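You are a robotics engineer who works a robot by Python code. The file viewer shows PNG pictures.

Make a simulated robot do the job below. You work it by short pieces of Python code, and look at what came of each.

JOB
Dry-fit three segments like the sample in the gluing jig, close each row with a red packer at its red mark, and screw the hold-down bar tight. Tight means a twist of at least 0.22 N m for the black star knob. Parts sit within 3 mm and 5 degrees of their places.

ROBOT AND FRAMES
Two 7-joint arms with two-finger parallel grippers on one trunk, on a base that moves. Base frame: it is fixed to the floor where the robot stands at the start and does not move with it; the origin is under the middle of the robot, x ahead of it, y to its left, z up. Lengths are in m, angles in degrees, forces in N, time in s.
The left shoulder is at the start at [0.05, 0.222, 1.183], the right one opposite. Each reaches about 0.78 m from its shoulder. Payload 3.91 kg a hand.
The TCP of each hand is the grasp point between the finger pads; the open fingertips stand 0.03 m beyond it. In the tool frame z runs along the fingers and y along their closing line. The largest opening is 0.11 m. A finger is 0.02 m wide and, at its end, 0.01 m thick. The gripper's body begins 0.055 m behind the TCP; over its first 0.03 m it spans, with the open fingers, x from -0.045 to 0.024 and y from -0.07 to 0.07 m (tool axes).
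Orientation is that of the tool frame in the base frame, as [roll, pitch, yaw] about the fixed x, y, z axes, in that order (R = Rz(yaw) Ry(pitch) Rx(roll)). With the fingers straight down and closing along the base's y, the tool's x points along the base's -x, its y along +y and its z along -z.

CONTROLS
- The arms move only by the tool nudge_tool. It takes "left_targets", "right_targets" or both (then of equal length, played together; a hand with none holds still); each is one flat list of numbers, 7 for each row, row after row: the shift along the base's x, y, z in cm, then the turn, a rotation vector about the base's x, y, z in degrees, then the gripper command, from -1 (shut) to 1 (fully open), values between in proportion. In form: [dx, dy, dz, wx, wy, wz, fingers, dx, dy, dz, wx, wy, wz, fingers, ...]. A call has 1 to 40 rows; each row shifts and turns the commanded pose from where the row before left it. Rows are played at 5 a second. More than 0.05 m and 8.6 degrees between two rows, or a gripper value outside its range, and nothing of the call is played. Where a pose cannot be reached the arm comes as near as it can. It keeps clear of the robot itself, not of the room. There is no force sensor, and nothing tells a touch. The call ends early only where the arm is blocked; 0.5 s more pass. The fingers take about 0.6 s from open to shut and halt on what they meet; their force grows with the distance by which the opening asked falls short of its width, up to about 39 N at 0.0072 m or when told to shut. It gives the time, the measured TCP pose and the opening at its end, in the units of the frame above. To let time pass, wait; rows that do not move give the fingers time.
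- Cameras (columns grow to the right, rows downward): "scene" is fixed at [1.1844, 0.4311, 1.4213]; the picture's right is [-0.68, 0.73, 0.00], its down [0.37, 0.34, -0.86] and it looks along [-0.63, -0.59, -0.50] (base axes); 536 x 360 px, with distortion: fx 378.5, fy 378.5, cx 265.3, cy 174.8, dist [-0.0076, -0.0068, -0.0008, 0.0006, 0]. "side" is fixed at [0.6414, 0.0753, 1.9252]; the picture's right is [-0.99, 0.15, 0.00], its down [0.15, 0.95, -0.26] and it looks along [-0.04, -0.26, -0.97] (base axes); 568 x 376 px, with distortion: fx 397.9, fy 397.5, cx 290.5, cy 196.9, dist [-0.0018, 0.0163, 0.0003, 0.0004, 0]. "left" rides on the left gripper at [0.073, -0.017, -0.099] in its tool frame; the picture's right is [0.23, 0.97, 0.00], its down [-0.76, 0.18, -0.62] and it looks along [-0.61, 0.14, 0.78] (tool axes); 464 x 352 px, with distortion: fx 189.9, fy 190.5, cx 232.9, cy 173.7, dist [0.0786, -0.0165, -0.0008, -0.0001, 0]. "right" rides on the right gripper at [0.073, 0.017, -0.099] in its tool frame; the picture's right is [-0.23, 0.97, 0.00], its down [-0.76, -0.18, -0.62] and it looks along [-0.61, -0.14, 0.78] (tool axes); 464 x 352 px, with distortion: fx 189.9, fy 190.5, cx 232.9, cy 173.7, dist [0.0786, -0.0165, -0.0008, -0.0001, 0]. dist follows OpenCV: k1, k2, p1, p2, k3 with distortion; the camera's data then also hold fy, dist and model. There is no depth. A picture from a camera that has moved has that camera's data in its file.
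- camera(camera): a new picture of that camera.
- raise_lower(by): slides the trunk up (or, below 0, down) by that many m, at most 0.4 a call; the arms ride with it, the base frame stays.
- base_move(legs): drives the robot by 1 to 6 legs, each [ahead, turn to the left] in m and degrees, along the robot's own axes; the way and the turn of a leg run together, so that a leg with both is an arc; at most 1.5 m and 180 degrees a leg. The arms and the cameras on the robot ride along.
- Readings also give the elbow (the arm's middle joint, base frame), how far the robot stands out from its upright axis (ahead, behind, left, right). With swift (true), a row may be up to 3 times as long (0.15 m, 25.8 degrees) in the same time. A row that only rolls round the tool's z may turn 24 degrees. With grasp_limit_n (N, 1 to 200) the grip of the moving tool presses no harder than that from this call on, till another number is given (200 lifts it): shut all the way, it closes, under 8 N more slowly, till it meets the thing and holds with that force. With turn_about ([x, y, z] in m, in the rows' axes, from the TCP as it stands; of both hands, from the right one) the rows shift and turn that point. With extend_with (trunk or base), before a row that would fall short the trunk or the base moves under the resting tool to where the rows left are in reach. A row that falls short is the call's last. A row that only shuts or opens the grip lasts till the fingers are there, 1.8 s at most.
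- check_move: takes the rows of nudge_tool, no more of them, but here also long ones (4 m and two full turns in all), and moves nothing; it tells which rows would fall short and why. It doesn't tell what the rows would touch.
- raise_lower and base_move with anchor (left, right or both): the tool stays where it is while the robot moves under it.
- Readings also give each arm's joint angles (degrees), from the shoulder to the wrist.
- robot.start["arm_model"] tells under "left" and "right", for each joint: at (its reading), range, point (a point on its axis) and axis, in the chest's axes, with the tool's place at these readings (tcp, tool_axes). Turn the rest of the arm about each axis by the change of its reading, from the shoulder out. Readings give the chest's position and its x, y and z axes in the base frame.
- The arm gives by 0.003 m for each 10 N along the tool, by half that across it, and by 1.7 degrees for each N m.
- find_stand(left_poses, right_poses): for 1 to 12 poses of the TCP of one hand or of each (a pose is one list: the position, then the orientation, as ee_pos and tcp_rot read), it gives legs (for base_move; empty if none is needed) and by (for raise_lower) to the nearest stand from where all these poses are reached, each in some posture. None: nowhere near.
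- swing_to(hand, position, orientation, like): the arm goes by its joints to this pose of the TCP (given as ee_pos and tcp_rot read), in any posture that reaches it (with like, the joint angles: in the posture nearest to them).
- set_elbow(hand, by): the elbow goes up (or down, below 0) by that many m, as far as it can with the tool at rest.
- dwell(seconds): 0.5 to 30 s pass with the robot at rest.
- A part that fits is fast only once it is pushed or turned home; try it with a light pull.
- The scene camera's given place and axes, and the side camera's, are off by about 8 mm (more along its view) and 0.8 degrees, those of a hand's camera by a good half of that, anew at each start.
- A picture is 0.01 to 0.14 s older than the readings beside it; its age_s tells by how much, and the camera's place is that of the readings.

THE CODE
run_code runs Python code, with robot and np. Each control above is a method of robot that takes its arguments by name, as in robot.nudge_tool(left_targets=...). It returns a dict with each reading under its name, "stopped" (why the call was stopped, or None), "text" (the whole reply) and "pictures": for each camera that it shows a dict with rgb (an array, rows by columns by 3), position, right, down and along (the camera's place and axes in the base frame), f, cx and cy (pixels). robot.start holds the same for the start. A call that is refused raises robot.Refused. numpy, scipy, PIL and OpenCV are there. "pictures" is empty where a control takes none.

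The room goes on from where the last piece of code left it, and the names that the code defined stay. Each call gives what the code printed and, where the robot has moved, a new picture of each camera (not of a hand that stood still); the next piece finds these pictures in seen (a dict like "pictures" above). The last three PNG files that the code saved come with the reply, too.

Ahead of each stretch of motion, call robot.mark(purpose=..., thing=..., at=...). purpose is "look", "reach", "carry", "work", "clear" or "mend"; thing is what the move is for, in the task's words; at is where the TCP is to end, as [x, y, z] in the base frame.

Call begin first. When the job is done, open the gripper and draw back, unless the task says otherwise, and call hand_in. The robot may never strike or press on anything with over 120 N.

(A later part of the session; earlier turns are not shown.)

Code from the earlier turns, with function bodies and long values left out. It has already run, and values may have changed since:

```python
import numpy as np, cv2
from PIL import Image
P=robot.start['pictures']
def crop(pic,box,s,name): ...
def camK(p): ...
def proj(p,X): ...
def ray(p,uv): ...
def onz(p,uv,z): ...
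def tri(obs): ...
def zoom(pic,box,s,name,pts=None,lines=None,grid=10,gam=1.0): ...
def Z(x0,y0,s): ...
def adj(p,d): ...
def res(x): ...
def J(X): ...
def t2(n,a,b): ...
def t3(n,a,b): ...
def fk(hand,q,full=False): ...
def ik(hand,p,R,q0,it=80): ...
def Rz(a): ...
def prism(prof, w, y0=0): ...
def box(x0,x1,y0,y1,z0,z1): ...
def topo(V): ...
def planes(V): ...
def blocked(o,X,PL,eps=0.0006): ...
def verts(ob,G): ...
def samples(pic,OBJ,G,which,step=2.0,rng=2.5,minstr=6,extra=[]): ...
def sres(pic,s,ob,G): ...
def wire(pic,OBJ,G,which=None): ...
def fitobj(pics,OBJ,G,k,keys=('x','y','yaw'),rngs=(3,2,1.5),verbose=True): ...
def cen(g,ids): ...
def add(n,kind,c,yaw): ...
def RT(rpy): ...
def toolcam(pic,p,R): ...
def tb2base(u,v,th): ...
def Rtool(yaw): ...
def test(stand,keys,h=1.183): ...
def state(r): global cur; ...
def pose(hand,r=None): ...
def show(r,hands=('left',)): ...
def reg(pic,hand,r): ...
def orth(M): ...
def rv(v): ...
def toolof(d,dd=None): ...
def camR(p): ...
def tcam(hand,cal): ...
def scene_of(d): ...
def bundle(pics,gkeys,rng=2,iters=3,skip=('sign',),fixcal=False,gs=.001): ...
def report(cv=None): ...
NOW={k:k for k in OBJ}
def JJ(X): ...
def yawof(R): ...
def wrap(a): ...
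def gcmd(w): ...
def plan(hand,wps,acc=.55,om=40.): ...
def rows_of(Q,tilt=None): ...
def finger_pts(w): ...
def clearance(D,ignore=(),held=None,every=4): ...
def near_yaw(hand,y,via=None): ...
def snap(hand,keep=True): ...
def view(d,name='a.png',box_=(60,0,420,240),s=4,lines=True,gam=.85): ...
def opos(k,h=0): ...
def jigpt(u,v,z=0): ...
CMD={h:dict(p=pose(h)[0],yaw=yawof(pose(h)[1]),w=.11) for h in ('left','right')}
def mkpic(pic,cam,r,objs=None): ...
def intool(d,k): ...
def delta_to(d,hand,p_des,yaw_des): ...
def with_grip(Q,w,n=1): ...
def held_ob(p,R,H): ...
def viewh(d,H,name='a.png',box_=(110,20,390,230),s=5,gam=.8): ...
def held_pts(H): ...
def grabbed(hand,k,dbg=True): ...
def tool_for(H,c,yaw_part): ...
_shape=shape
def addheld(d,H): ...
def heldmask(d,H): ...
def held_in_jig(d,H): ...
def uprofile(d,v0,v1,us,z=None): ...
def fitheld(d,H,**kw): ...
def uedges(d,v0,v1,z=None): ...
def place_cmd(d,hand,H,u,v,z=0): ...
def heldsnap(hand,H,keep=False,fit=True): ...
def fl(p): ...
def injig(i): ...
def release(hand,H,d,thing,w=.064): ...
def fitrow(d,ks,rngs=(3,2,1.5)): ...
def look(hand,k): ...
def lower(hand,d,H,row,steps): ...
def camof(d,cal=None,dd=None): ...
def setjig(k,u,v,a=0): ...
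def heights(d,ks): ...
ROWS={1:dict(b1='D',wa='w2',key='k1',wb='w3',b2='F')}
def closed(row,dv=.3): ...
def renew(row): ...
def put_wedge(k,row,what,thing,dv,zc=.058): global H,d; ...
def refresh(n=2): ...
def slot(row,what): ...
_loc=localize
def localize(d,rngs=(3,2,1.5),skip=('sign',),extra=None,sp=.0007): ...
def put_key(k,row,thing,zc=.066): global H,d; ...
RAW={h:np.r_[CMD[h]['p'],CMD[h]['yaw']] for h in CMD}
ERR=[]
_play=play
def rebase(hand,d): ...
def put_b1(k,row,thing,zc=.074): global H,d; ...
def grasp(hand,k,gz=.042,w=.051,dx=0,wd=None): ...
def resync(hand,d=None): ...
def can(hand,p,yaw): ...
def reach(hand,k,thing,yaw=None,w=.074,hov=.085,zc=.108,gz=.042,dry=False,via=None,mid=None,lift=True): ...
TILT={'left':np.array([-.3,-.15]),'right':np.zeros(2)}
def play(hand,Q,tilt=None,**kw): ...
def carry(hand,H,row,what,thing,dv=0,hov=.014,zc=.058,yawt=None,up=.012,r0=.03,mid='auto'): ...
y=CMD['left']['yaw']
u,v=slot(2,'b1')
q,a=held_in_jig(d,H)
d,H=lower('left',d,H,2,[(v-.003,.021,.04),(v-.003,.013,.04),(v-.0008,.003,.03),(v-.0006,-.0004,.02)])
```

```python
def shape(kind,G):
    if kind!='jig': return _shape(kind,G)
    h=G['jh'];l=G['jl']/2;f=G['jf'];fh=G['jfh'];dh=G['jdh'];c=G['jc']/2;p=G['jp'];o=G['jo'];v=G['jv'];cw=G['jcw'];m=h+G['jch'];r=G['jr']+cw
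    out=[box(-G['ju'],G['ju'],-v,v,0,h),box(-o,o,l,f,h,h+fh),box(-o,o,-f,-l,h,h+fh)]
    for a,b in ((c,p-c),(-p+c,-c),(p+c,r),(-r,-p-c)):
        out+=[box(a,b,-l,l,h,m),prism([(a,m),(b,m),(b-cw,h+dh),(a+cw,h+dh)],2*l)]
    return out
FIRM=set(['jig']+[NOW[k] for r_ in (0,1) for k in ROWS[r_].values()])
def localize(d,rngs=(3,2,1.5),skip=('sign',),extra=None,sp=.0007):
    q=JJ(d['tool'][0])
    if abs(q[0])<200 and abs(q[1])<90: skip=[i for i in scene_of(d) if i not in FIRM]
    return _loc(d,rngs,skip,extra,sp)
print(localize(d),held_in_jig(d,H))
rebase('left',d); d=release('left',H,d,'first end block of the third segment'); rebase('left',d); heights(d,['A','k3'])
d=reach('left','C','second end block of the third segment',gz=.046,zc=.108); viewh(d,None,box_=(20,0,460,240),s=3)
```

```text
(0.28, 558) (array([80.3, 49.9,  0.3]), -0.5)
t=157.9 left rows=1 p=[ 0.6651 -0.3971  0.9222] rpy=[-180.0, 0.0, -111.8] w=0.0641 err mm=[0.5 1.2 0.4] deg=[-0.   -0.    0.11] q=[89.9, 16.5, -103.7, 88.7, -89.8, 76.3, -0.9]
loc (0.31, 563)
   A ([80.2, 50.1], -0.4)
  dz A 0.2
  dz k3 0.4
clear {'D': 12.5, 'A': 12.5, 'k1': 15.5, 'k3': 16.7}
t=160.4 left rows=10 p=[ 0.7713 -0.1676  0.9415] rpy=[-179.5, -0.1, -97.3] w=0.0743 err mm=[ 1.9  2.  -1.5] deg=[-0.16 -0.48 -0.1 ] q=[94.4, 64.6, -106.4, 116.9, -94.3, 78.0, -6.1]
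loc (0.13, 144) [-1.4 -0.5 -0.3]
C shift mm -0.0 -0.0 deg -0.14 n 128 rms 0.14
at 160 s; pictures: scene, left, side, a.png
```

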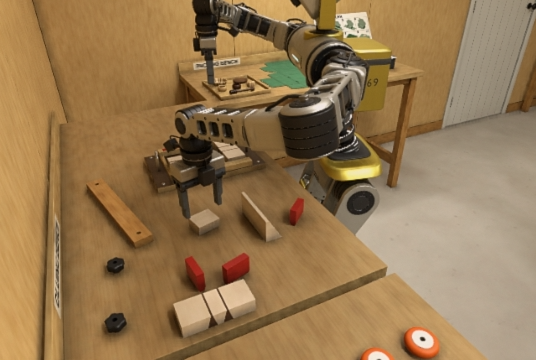

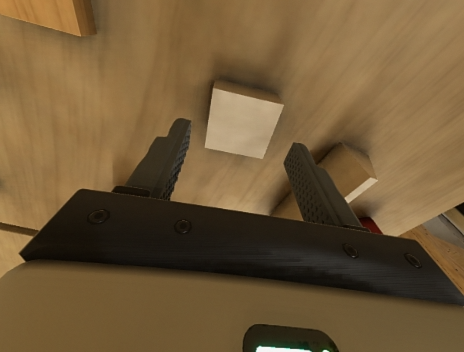

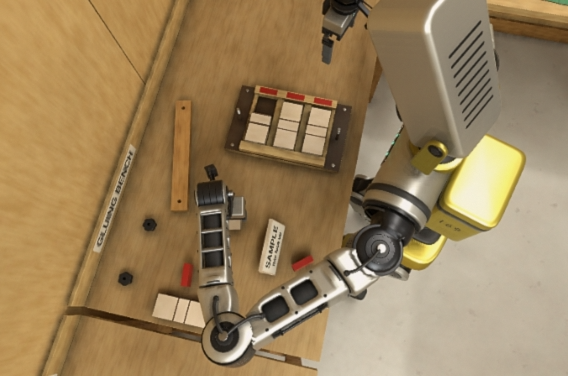

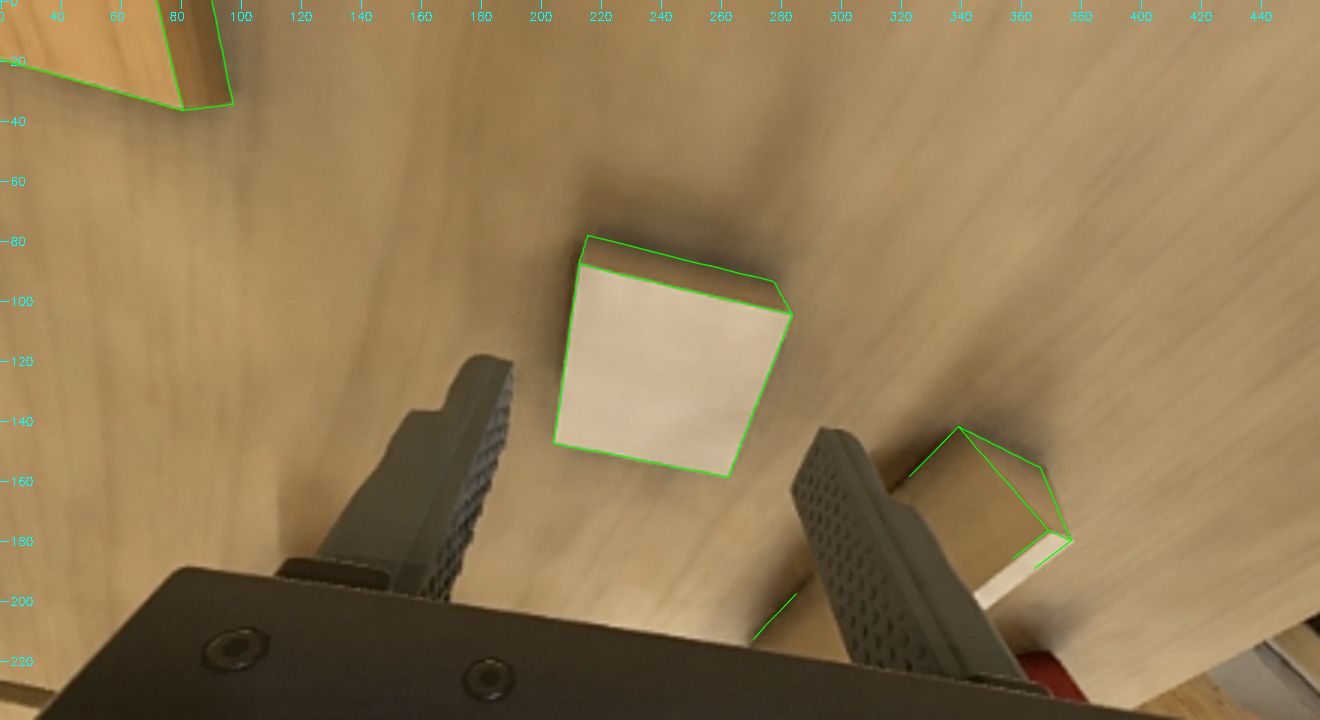

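```python
TILT['left']+=[.03,.15]
d,H=grasp('left','C',gz=.046); rebase('left',d); assert abs(wrap(H['yaw']-180))<5
d,H=carry('left',H,2,'b2','second end block of the third segment',dv=-.005,hov=.024,zc=.064,mid=None); viewh(d,H,'b.png',box_=(110,20,390,230),s=4)
u,v=slot(2,'b2'); q,a=held_in_jig(d,H); assert abs(q[0]-u*1000)<5 and abs(q[1]-v*1000+5)<5 and abs(a)<2
d,H=lower('left',d,H,2,[(v-.005,.012,.05),(v-.005,.0003,.03),(v+.0002,-.0004,.012)]); rebase('left',d)
renew(2); closed(2,-.2); viewh(d,H,box_=(110,20,390,230),s=4)
```

```text
clear {'C': 9.1, 'table': 16.0, 'sign': 45.0, 'bar': 63.1}
t=162.2 left rows=6 p=[ 0.7694 -0.1704  0.9052] rpy=[-179.9, 0.5, -96.9] w=0.055 err mm=[-0.  -0.8  1.2] deg=[ 0.48 -0.16  0.44] q=[91.6, 62.6, -110.2, 114.7, -97.4, 72.9, -5.0]
loc (0.1, 38) [0.  0.2 0.1]
before closing, in tool [-0.4  0.2 46.9]
held {'x': -0.27, 'y': 0.28, 'yaw': 179.79} n 97 rms 0.17
clear {'k3': 8.2, 'w6': 8.2, 'stud1': 8.6, 'jig': 12.3}
t=165.3 left rows=13 p=[ 0.6318 -0.4812  0.9458] rpy=[179.9, 0.1, -111.3] w=0.055 err mm=[ 0.2  0.1 -1.3] deg=[ 0.13  0.06 -0.08] q=[90.7, -0.7, -100.3, 67.9, -85.3, 80.8, -4.3]
held {'x': 0.03, 'y': 0.24, 'z': 46.52, 'yaw': 179.77, 'pitch': -0.29} n 107 rms 0.14
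loc (0.21, 441) [-0.3  1.   0.8] in jig (array([ 79.2, -38.3,  23.9]), -0.12)
t=166.7 left rows=6 p=[ 0.6331 -0.4764  0.9239] rpy=[179.9, 0.1, -111.2] w=0.055 err mm=[-0.5 -0.2  1.5] deg=[0.13 0.06 0.  ] q=[88.5, -0.2, -101.8, 68.3, -86.9, 78.6, -4.2]
held {'x': -0.07, 'y': 0.27, 'z': 46.75, 'yaw': 179.76, 'pitch': -0.24} n 108 rms 0.14
loc (0.27, 526) [ 0.2  0.2 -0.4] in jig (array([ 79.6, -33.4,   0.2]), -0.09)
at 167 s; pictures: scene, left, side, b.png, a.png
```

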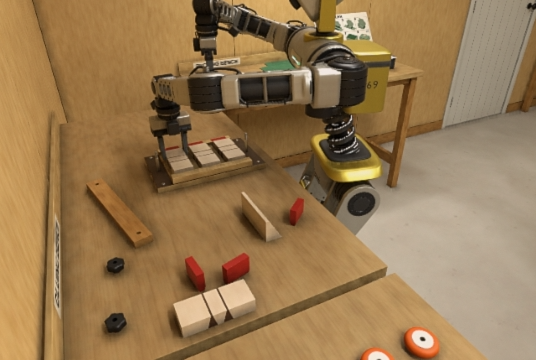

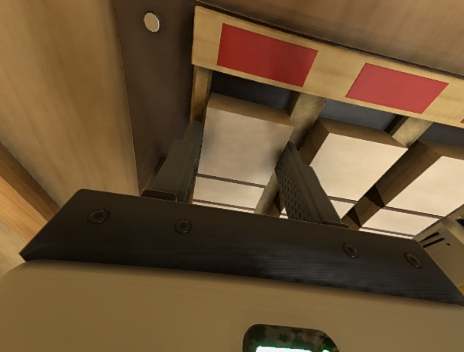

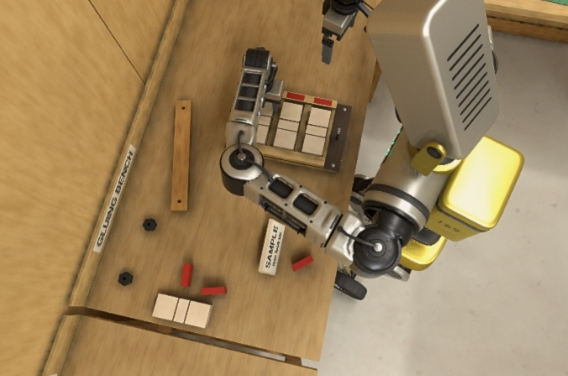

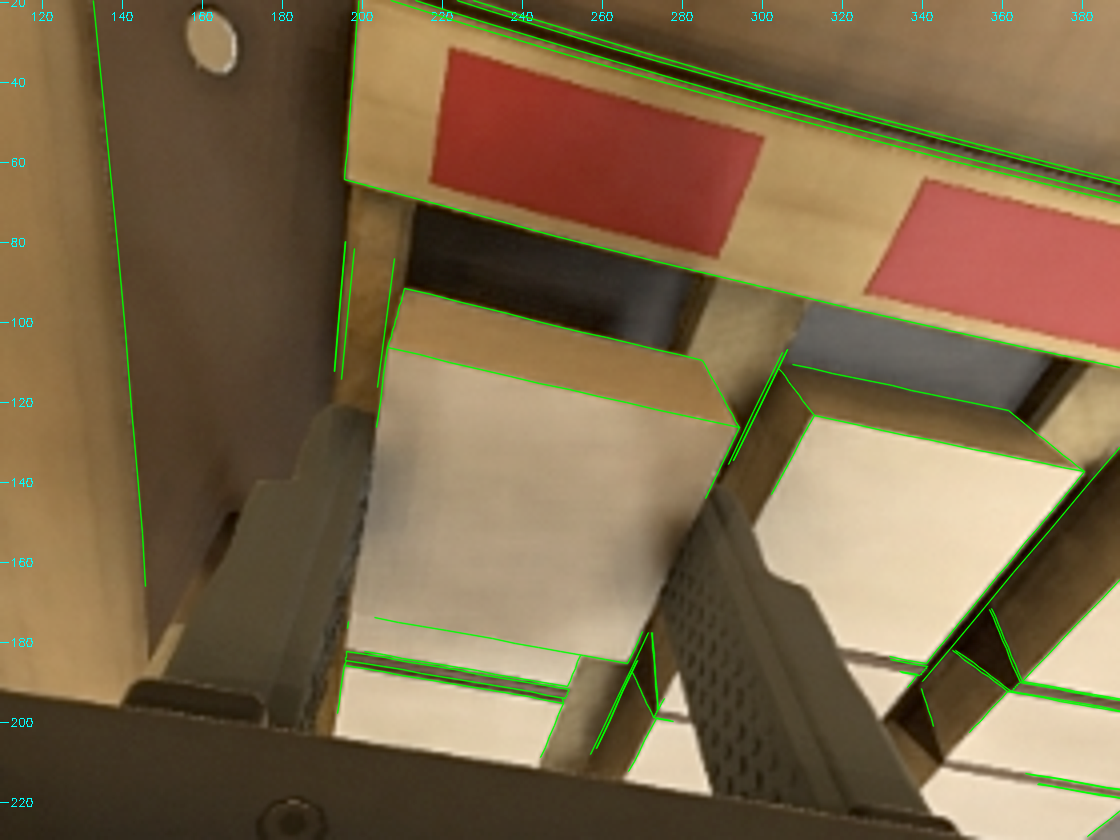

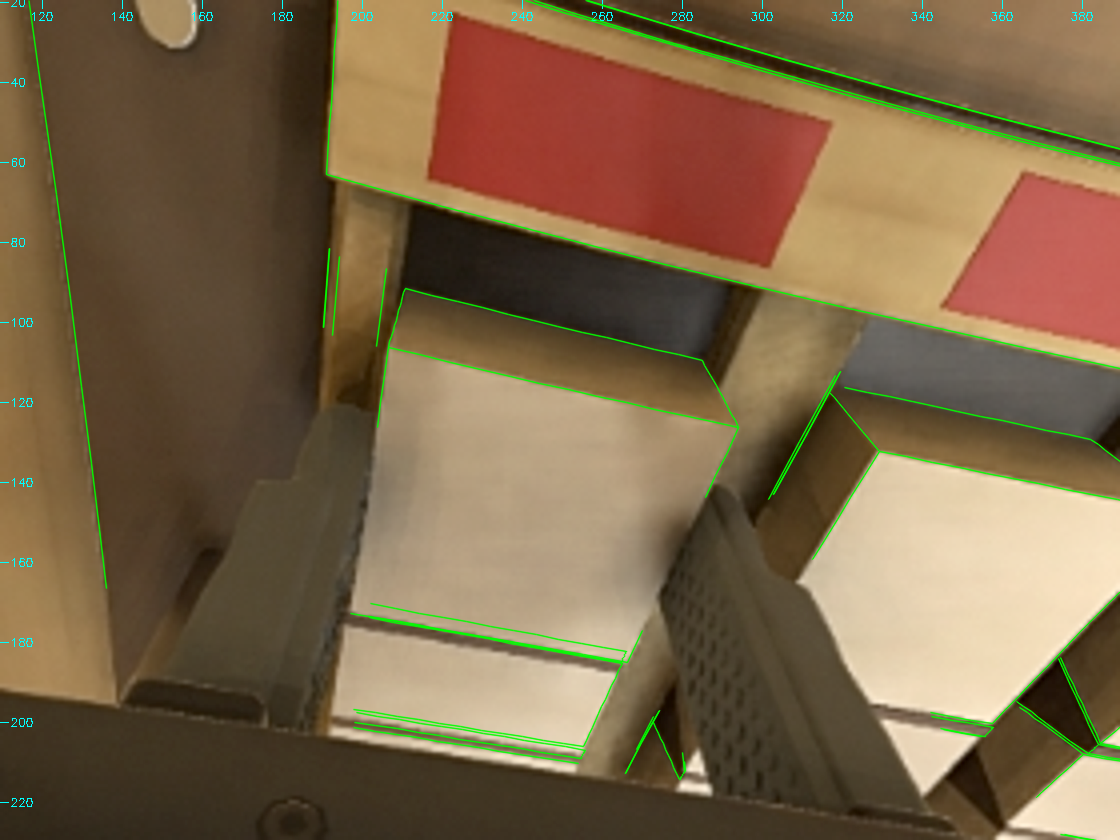

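```python
d=release('left',H,d,'second end block of the third segment'); rebase('left',d)
d=reach('left','p2','red packer for the far row',gz=.0625,zc=.118,hov=.10,w=.070); viewh(d,None,box_=(20,0,460,240),s=3)
```

```text
t=167.8 left rows=1 p=[ 0.6335 -0.4763  0.9238] rpy=[179.9, 0.1, -111.2] w=0.064 err mm=[0.2 0.1 0.6] deg=[0.13 0.06 0.08] q=[88.5, -0.1, -101.8, 68.3, -86.9, 78.6, -4.2]
loc (0.28, 549)
   C ([79.6, -33.4], -0.1)
clear {'stud1': 7.6, 'F': 14.4, 'k3': 14.4, 'C': 14.4}
t=171.7 left rows=17 p=[0.83   0.0081 0.959 ] rpy=[-179.9, 0.1, -95.4] w=0.0688 err mm=[-0.1  1.6  1. ] deg=[ 0.09 -0.11 -0.06] q=[98.5, 95.3, -105.0, 113.9, -93.6, 84.4, -37.8]
loc (0.2, 370) [ 0.6  0.5 -0.9]
p2 shift mm 0.1 -0.0 deg 0.09 n 102 rms 0.11
at 172 s; pictures: scene, left, side, a.png
```

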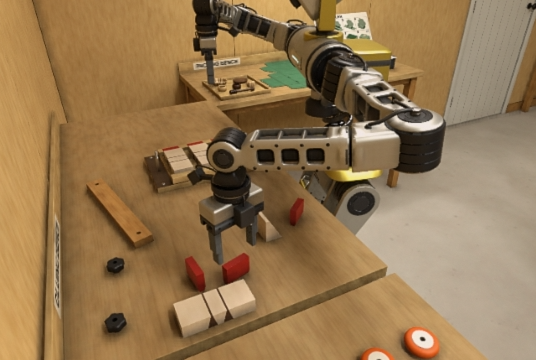

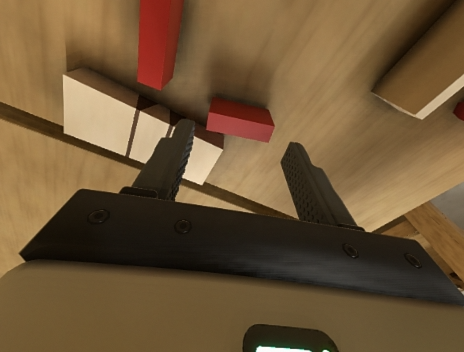

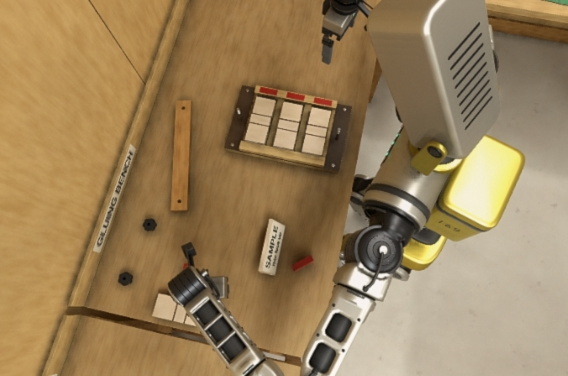

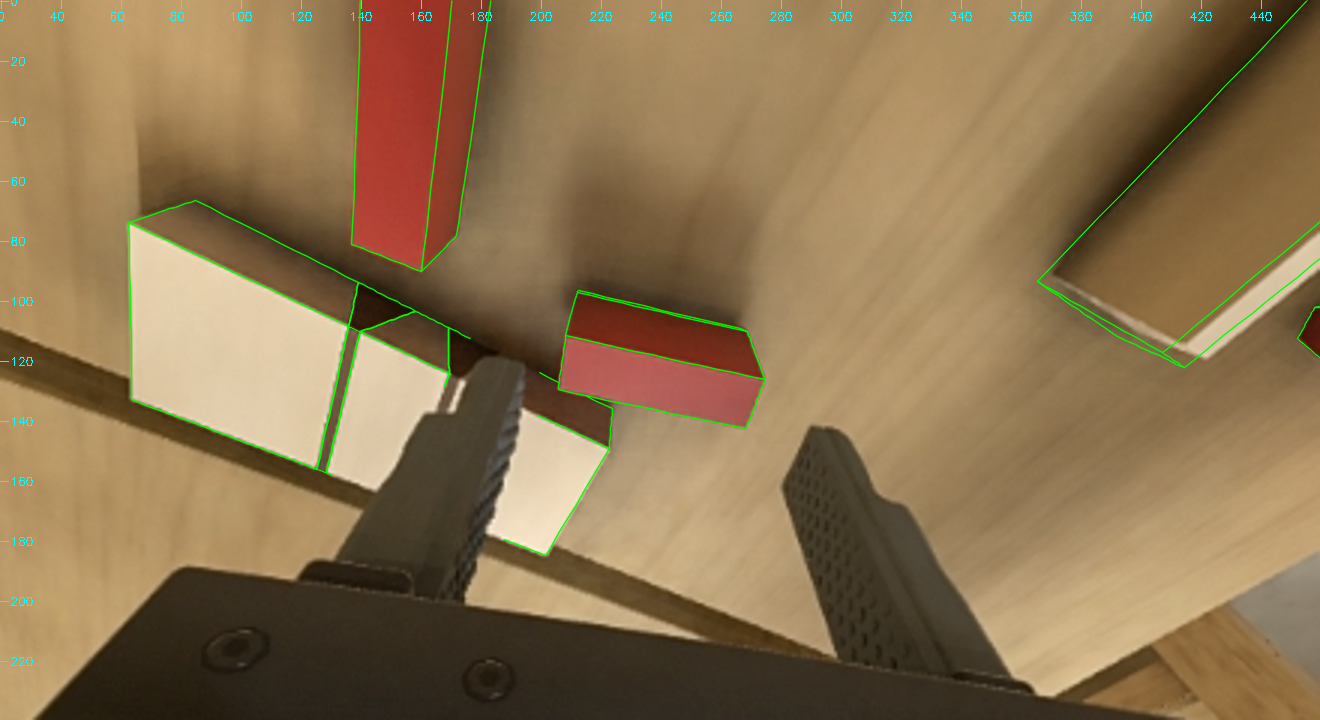

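```python
a=np.hstack([zoom(P['side'],(245,205,325,290),7,None),zoom(seen['side'],(245,205,325,290),7,None)]); Image.fromarray(a).save('a.png')
zoom(seen['scene'],(140,125,275,195),9,'b.png')
print('p3 right',can('right',opos('p3',.0625),109))
print('p3 right hover',can('right',opos('p3',.10),109))
print('p3 right other',can('right',opos('p3',.0625),-71))
print('p3 left',can('left',opos('p3',.0625),-71))
```

```text
p3 right right hand would fall short: row 1 (row 1: joint 2 at its end (1 is at the shoulder); short by 0.107 m and 6.0 degrees; no clear posture reaches the last pose from here; with extend_with the robot looks for a place from which the rows are in reach)
p3 right hover right hand would fall short: row 1 (row 1: joint 2 at its end (1 is at the shoulder); short by 0.107 m and 6.0 degrees; no clear posture reaches the last pose from here; with extend_with the robot looks for a place from which the rows are in reach)
p3 right other right hand would fall short: row 1 (row 1: joint 7 at its end (1 is at the shoulder); short by 0.137 m and 37.0 degrees; no clear posture reaches the last pose from here; with extend_with the robot looks for a place from which the rows are in reach)
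p3 left left hand would fall short: row 1 (row 1: joint 4 at its end (1 is at the shoulder); short by 0.095 m and 10.0 degrees; the last pose is in reach with the trunk moved by -0.3 m; with extend_with the robot looks for a place from which the rows are in reach)
at 172 s; pictures: scene, side, a.png, b.png
```

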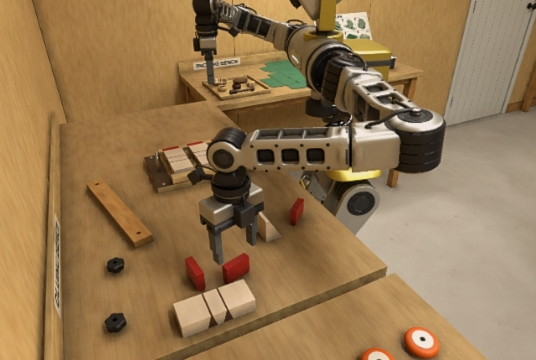

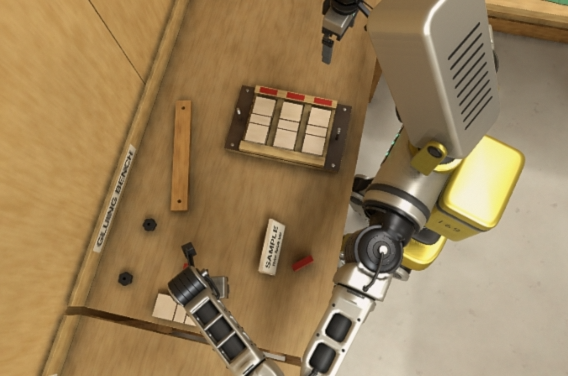

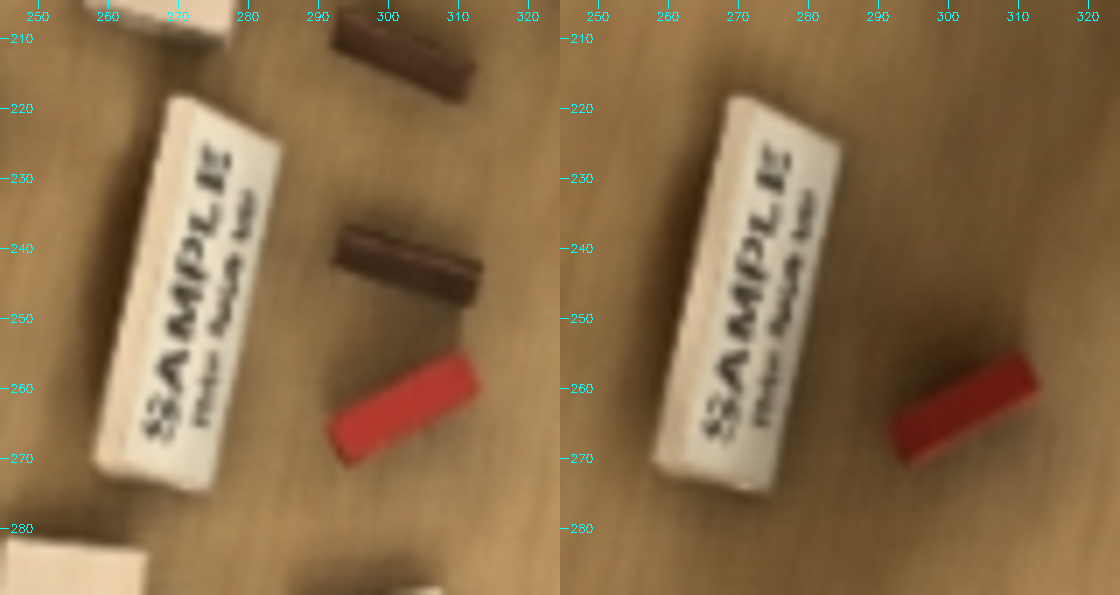

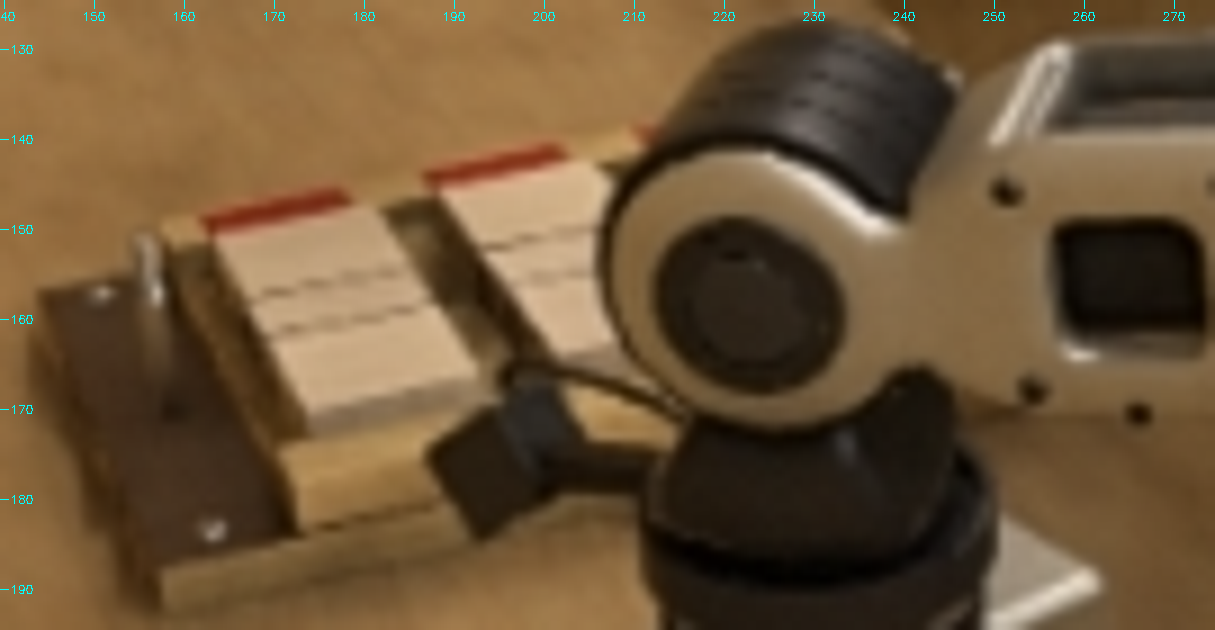

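```python
OTHER={}
def play(hand,Q,tilt=None,**kw):
    RAW[hand]=RAW[hand]+(Q[-1,:4]-Q[0,:4]); t=TILT[hand].copy(); TILT[hand]*=0
    if OTHER:
        (h2,tgt),=OTHER.items(); OTHER.clear(); n=len(Q)-1; c=CMD[h2]; a=np.r_[c['p'],c['yaw'],c['w']]
        s_=np.linspace(0,1,n+1); s_=s_*s_*(3-2*s_); Q2=a+(np.array(tgt)-a)*s_[:,None]; assert n<=40
        kw[h2+'_targets']=fl(rows_of(Q2).ravel()); c.update(p=Q2[-1,:3].copy(),yaw=float(Q2[-1,3]),w=float(Q2[-1,4])); RAW[h2]=RAW[h2]+(Q2[-1,:4]-Q2[0,:4])
    return _play(hand,Q,t,**kw)
pr=jigpt(-.16,-.29); pr[2]=CMD['right']['p'][2]; print(can('right',pr,CMD['right']['yaw']))
d,H=grasp('left','p2',gz=.0625,w=.049); rebase('left',d)
OTHER['right']=np.r_[pr,CMD['right']['yaw'],.11]
d,H=carry('left',H,2,'pack','red packer for the far row',dv=-.0003,hov=.033,zc=.066,up=.03,r0=.025,mid=jigpt(.083,.08)); viewh(d,H,box_=(110,40,390,230),s=5)
```

```text
every row is in reach
clear {'p2': 7.2, 'samp': 12.9, 'p1': 17.6, 'table': 32.5}
t=173.5 left rows=6 p=[0.8304 0.0078 0.9198] rpy=[-179.9, 0.1, -95.0] w=0.0546 err mm=[ 0.2  1.3 -0.7] deg=[ 0.09 -0.11  0.25] q=[94.0, 93.6, -108.3, 112.2, -96.0, 76.9, -36.8]
loc (0.23, 334) [-0.3 -0.8 -0.5]
before closing, in tool [-0.1  1.1 61. ]
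held {'x': -0.08, 'y': -0.06, 'yaw': 180.11} n 59 rms 0.11
clear {'C': 5.0, 'stud1': 11.4, 'table': 13.0, 'jig': 15.4}
t=177.6 left rows=18 p=[ 0.6207 -0.5072  0.9702] rpy=[179.9, 0.2, -111.7] w=0.0546 err mm=[ 0.2  1.6 -0. ] deg=[ 0.22  0.02 -0.16] q=[91.8, -7.3, -98.7, 58.6, -83.6, 83.5, -7.5]
held {'x': 0.03, 'y': -0.02, 'z': 61.52, 'yaw': 180.17, 'pitch': -0.51} n 61 rms 0.15
loc (0.23, 378) [-0.9 -0.2  0.7] in jig (array([ 78.5, -68.2,  33. ]), -0.09)
at 178 s; pictures: scene, right, left, side, a.png
```

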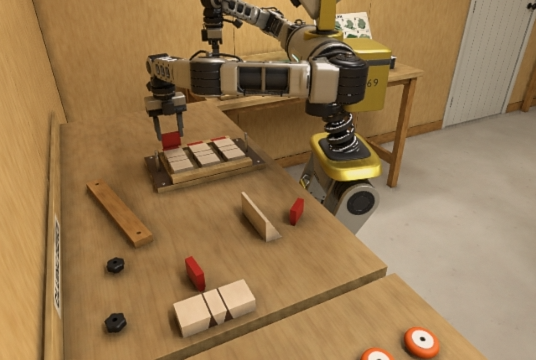

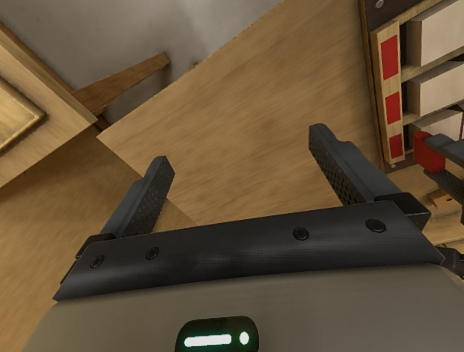

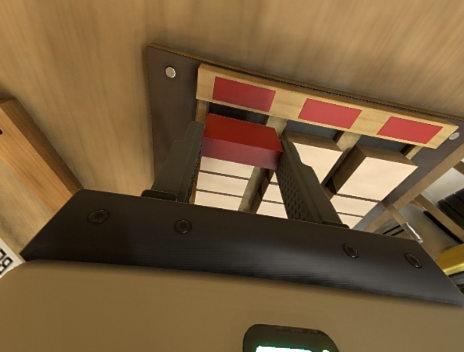

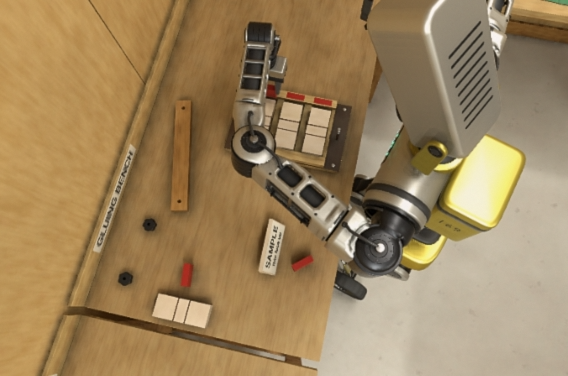

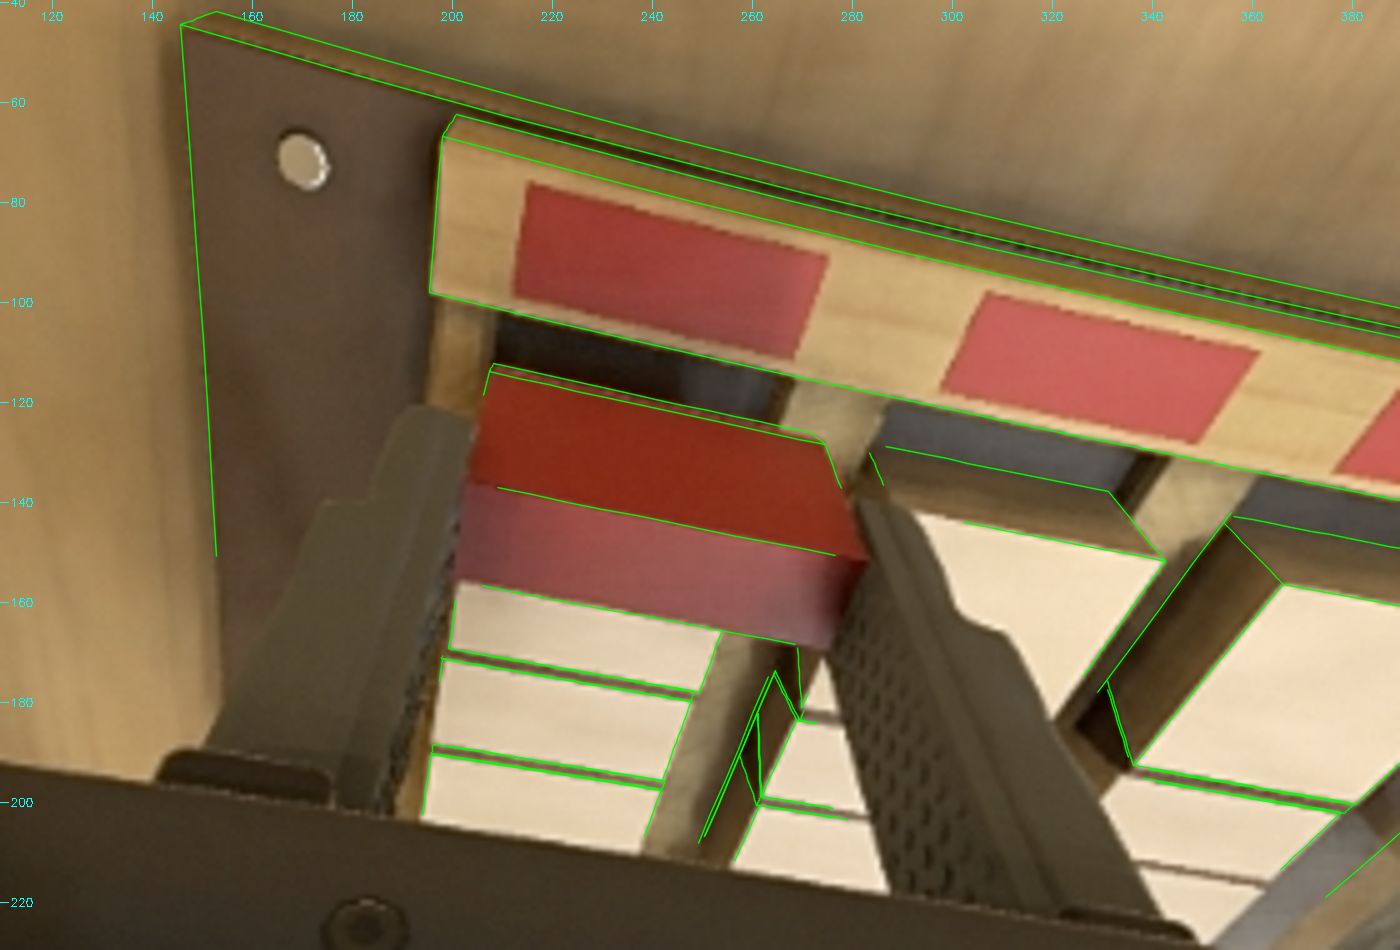

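```python
v=-.0682
robot.mark(purpose='work',thing='red packer for the far row',at=fl(CMD['left']['p']-[0,0,.033]))
d,H=lower('left',d,H,2,[(v,.030,.03),(v,.008,.03),(v,-.0012,.02)]); rebase('left',d); print(np.round(ERR[-2][3],1),np.round(ERR[-1][3],1))
viewh(d,H,box_=(110,40,390,230),s=5)
```

```text
t=179.2 left rows=7 p=[ 0.6206 -0.5081  0.9373] rpy=[179.9, 0.2, -111.7] w=0.0546 err mm=[-0.   0.5  0.7] deg=[ 0.22  0.02 -0.11] q=[88.5, -7.9, -100.7, 57.2, -85.5, 80.5, -8.0]
held {'x': -0.02, 'y': 0.04, 'z': 61.47, 'yaw': 180.17, 'pitch': -0.4} n 58 rms 0.11
loc (0.28, 343) [-0.2  0.   0.2] in jig (array([ 79.4, -68.1,  -0. ]), -0.07)
[ 0.9 -0.4 -2.   0.3] [ 0.4 -0.6 -0.9  0.2]
at 179 s; pictures: scene, left, side, a.png
```

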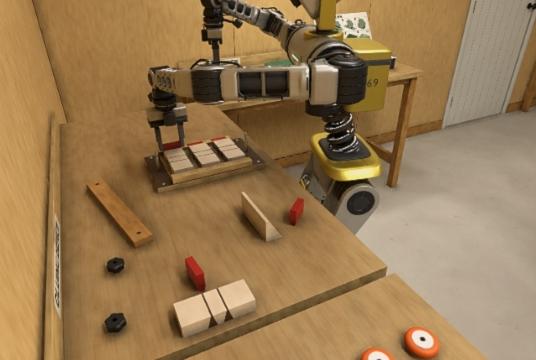

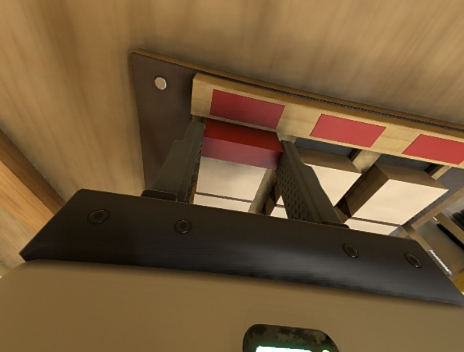

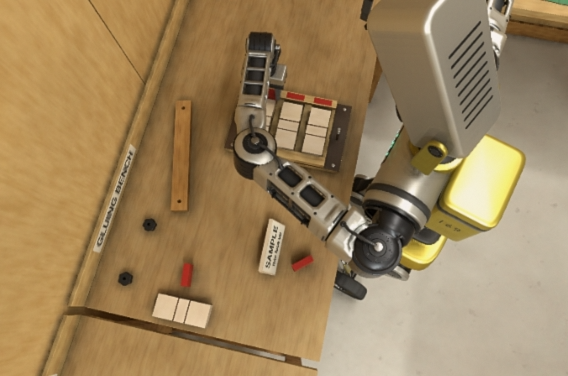

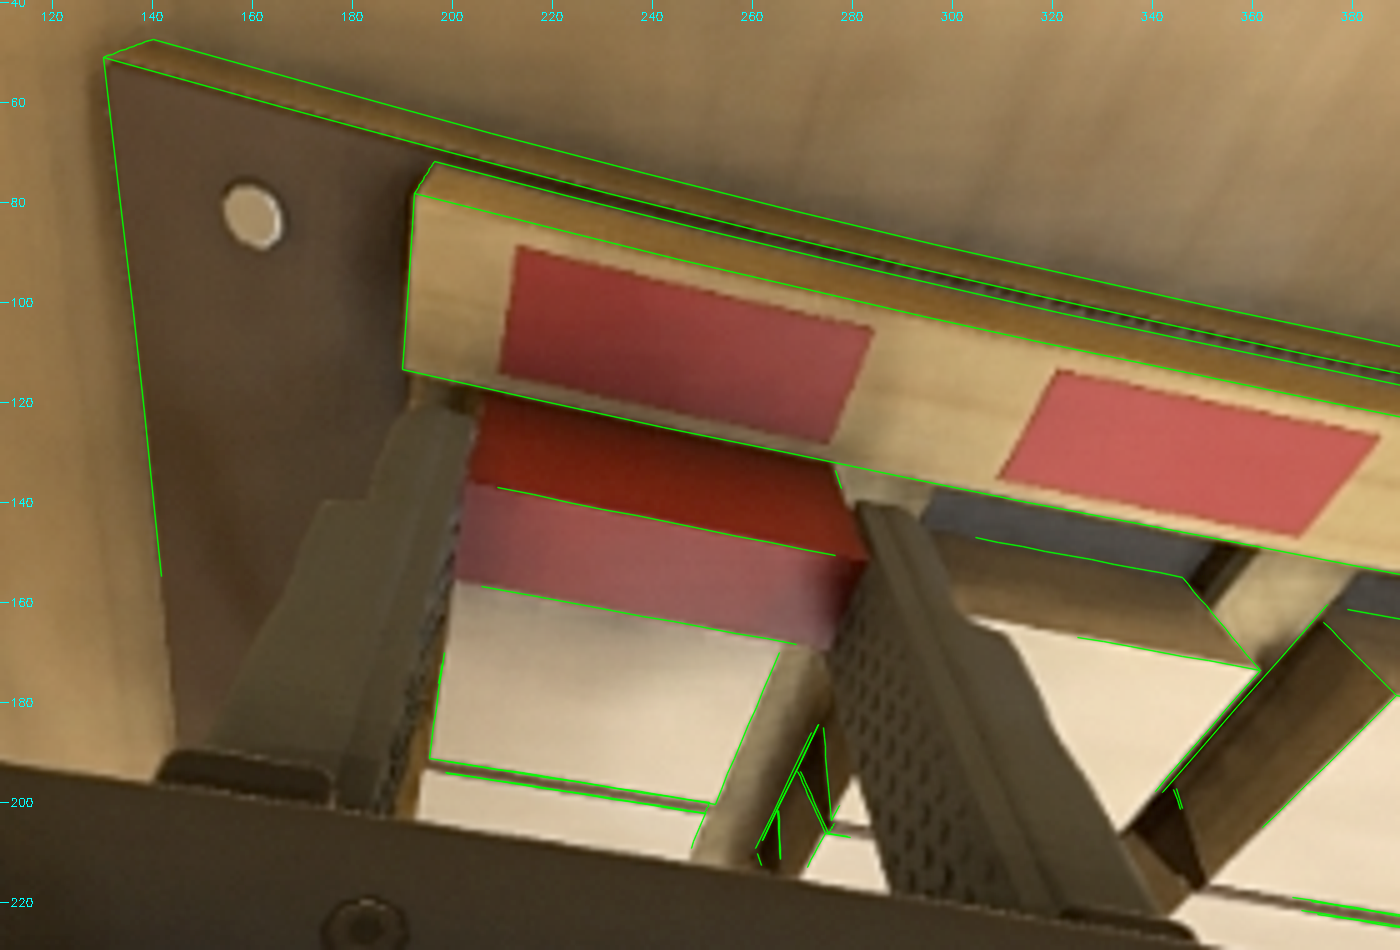

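```python
ROWS[2]['pack']='p2'
d=release('left',H,d,'red packer for the far row'); rebase('left',d)
d=reach('left','p1','red packer for the middle row',gz=.0625,zc=.128,hov=.10,w=.070); viewh(d,None,box_=(20,0,460,240),s=3)
```

```text
t=179.8 left rows=1 p=[ 0.6205 -0.5081  0.9373] rpy=[179.9, 0.2, -111.7] w=0.064 err mm=[ 0.4  0.7 -0.4] deg=[ 0.22  0.02 -0.03] q=[88.5, -7.9, -100.7, 57.2, -85.5, 80.5, -8.0]
loc (0.31, 347)
   p2 ([79.2, -68.0], -0.1)
clear {'p2': 11.8, 'stud1': 12.4, 'F': 28.7, 'C': 28.7}
t=183.5 left rows=17 p=[ 0.8946 -0.0426  0.9556] rpy=[-179.9, -0.2, -13.7] w=0.07 err mm=[ 1.   0.7 -2.4] deg=[ 0.05 -0.22 -0.13] q=[98.0, 79.4, -106.9, 96.5, -89.7, 80.8, 42.0]
loc (0.32, 464) [-1.   1.4  0.1]
p1 shift mm -0.0 0.1 deg 0.09 n 102 rms 0.14
at 184 s; pictures: scene, left, side, a.png
```

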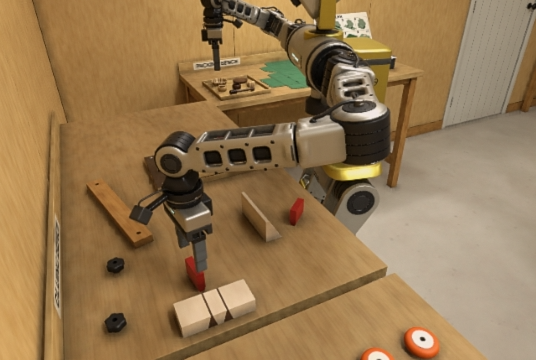

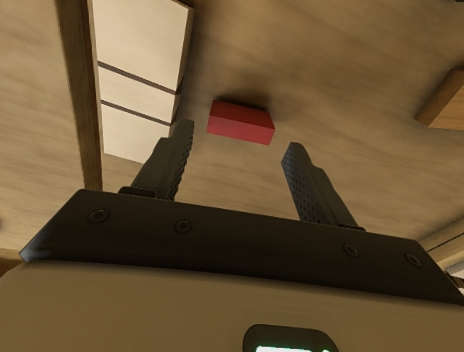

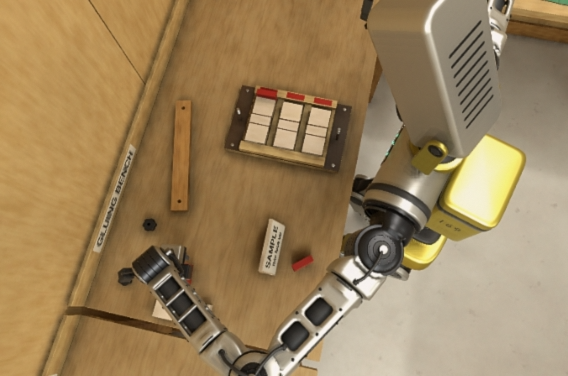

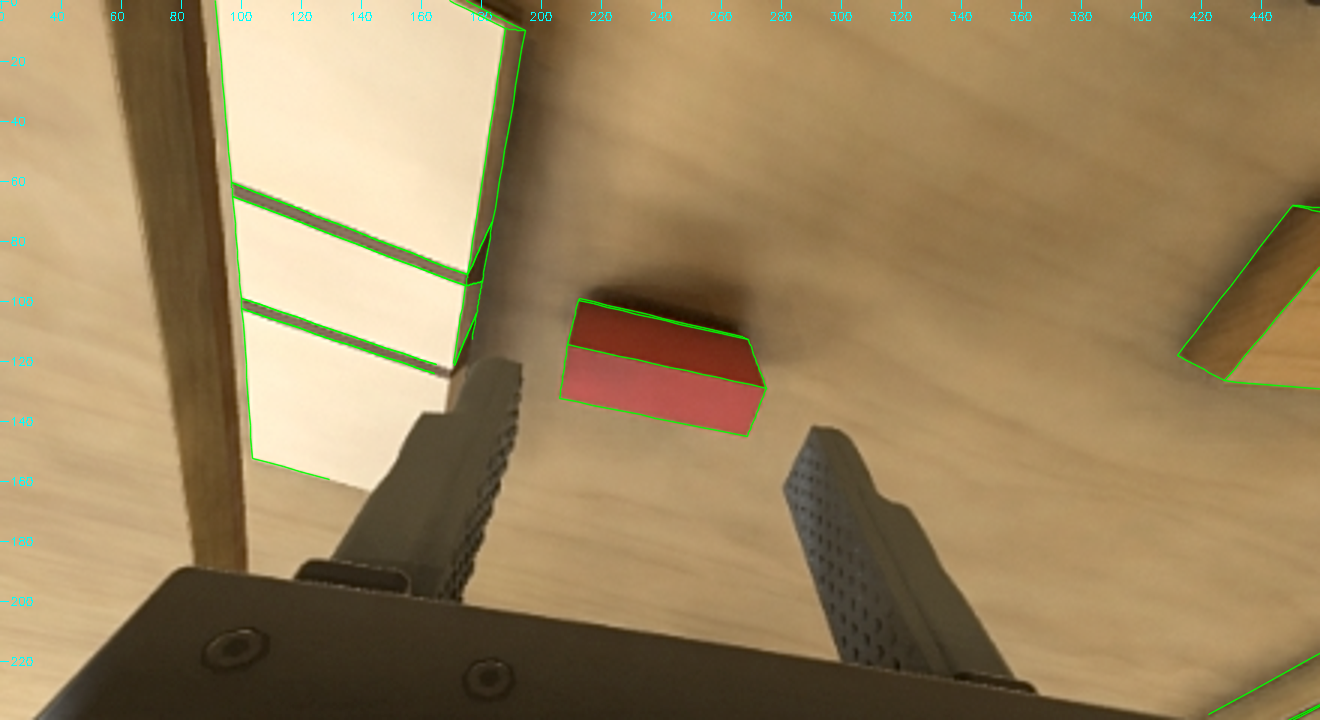

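```python
def seat_pack(row,thing):
    global d,H
    v=-.0683; u=slot(row,'pack')[0]; q,a=held_in_jig(d,H); assert abs(q[0]-u*1000)<4 and abs(q[1]-v*1000)<3 and abs(a)<1.5
    robot.mark(purpose='work',thing=thing,at=fl(CMD['left']['p']-[0,0,q[2]/1000]))
    d,H=lower('left',d,H,row,[(v,.030,.03),(v,.008,.03),(v,-.0012,.02)]); rebase('left',d); print(np.round(ERR[-2][3],1),np.round(ERR[-1][3],1))
    viewh(d,H,box_=(110,40,390,230),s=4)
d,H=grasp('left','p1',gz=.0625,w=.049); rebase('left',d)
d,H=carry('left',H,1,'pack','red packer for the middle row',dv=-.0003,hov=.034,zc=.068,up=.02,r0=.025); viewh(d,H,'b.png',box_=(110,40,390,230),s=4)
seat_pack(1,'red packer for the middle row')
```

```text
clear {'p1': 7.2, 'samp': 12.7, 'table': 32.5, 'kn1': 78.1}
t=185.2 left rows=6 p=[ 0.8937 -0.0426  0.9225] rpy=[-179.9, -0.2, -13.8] w=0.0548 err mm=[0.1 0.6 2. ] deg=[ 0.05 -0.22 -0.32] q=[93.6, 78.2, -108.4, 95.4, -90.9, 75.2, 42.3]
loc (0.36, 387) [-1.7  0.1 -0.5]
before closing, in tool [-0.1 -0.5 63.8]
held {'x': 0.32, 'y': 0.29, 'yaw': -0.09} n 60 rms 0.12
clear {'F': 6.0, 'table': 13.0, 'p2': 14.9, 'jig': 16.4}
t=189.3 left rows=18 p=[ 0.547  -0.4781  0.9727] rpy=[179.8, -0.2, -111.1] w=0.0548 err mm=[ 0.4  1.2 -1.3] deg=[-0.11  0.26  0.24] q=[94.3, -6.0, -98.7, 76.6, -83.6, 81.9, 9.4]
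held {'x': 0.51, 'y': 0.1, 'z': 63.78, 'yaw': -0.04, 'pitch': -0.19} n 63 rms 0.14
loc (0.28, 390) [-0.4  0.5  0.6] in jig (array([ -0.3, -67.6,  33.2]), 0.17)
t=191.0 left rows=7 p=[ 0.5467 -0.4805  0.941 ] rpy=[179.8, 0.5, -111.4] w=0.0548 err mm=[ 0.2 -1.4  2.2] deg=[ 0.54  0.   -0.01] q=[90.9, -7.2, -101.3, 74.5, -85.7, 79.6, 8.6]
held {'x': 0.4, 'y': 0.22, 'z': 63.8, 'yaw': -0.01, 'pitch': -0.06} n 61 rms 0.13
loc (0.23, 330) [-0.2  1.  -0.4] in jig (array([ -0.1, -68.6,   0.3]), -0.05)
[ 0.7  0.8 -2.5  0.1] [ 0.5 -0.1 -1.1  0. ]
at 191 s; pictures: scene, left, side, b.png, a.png
```

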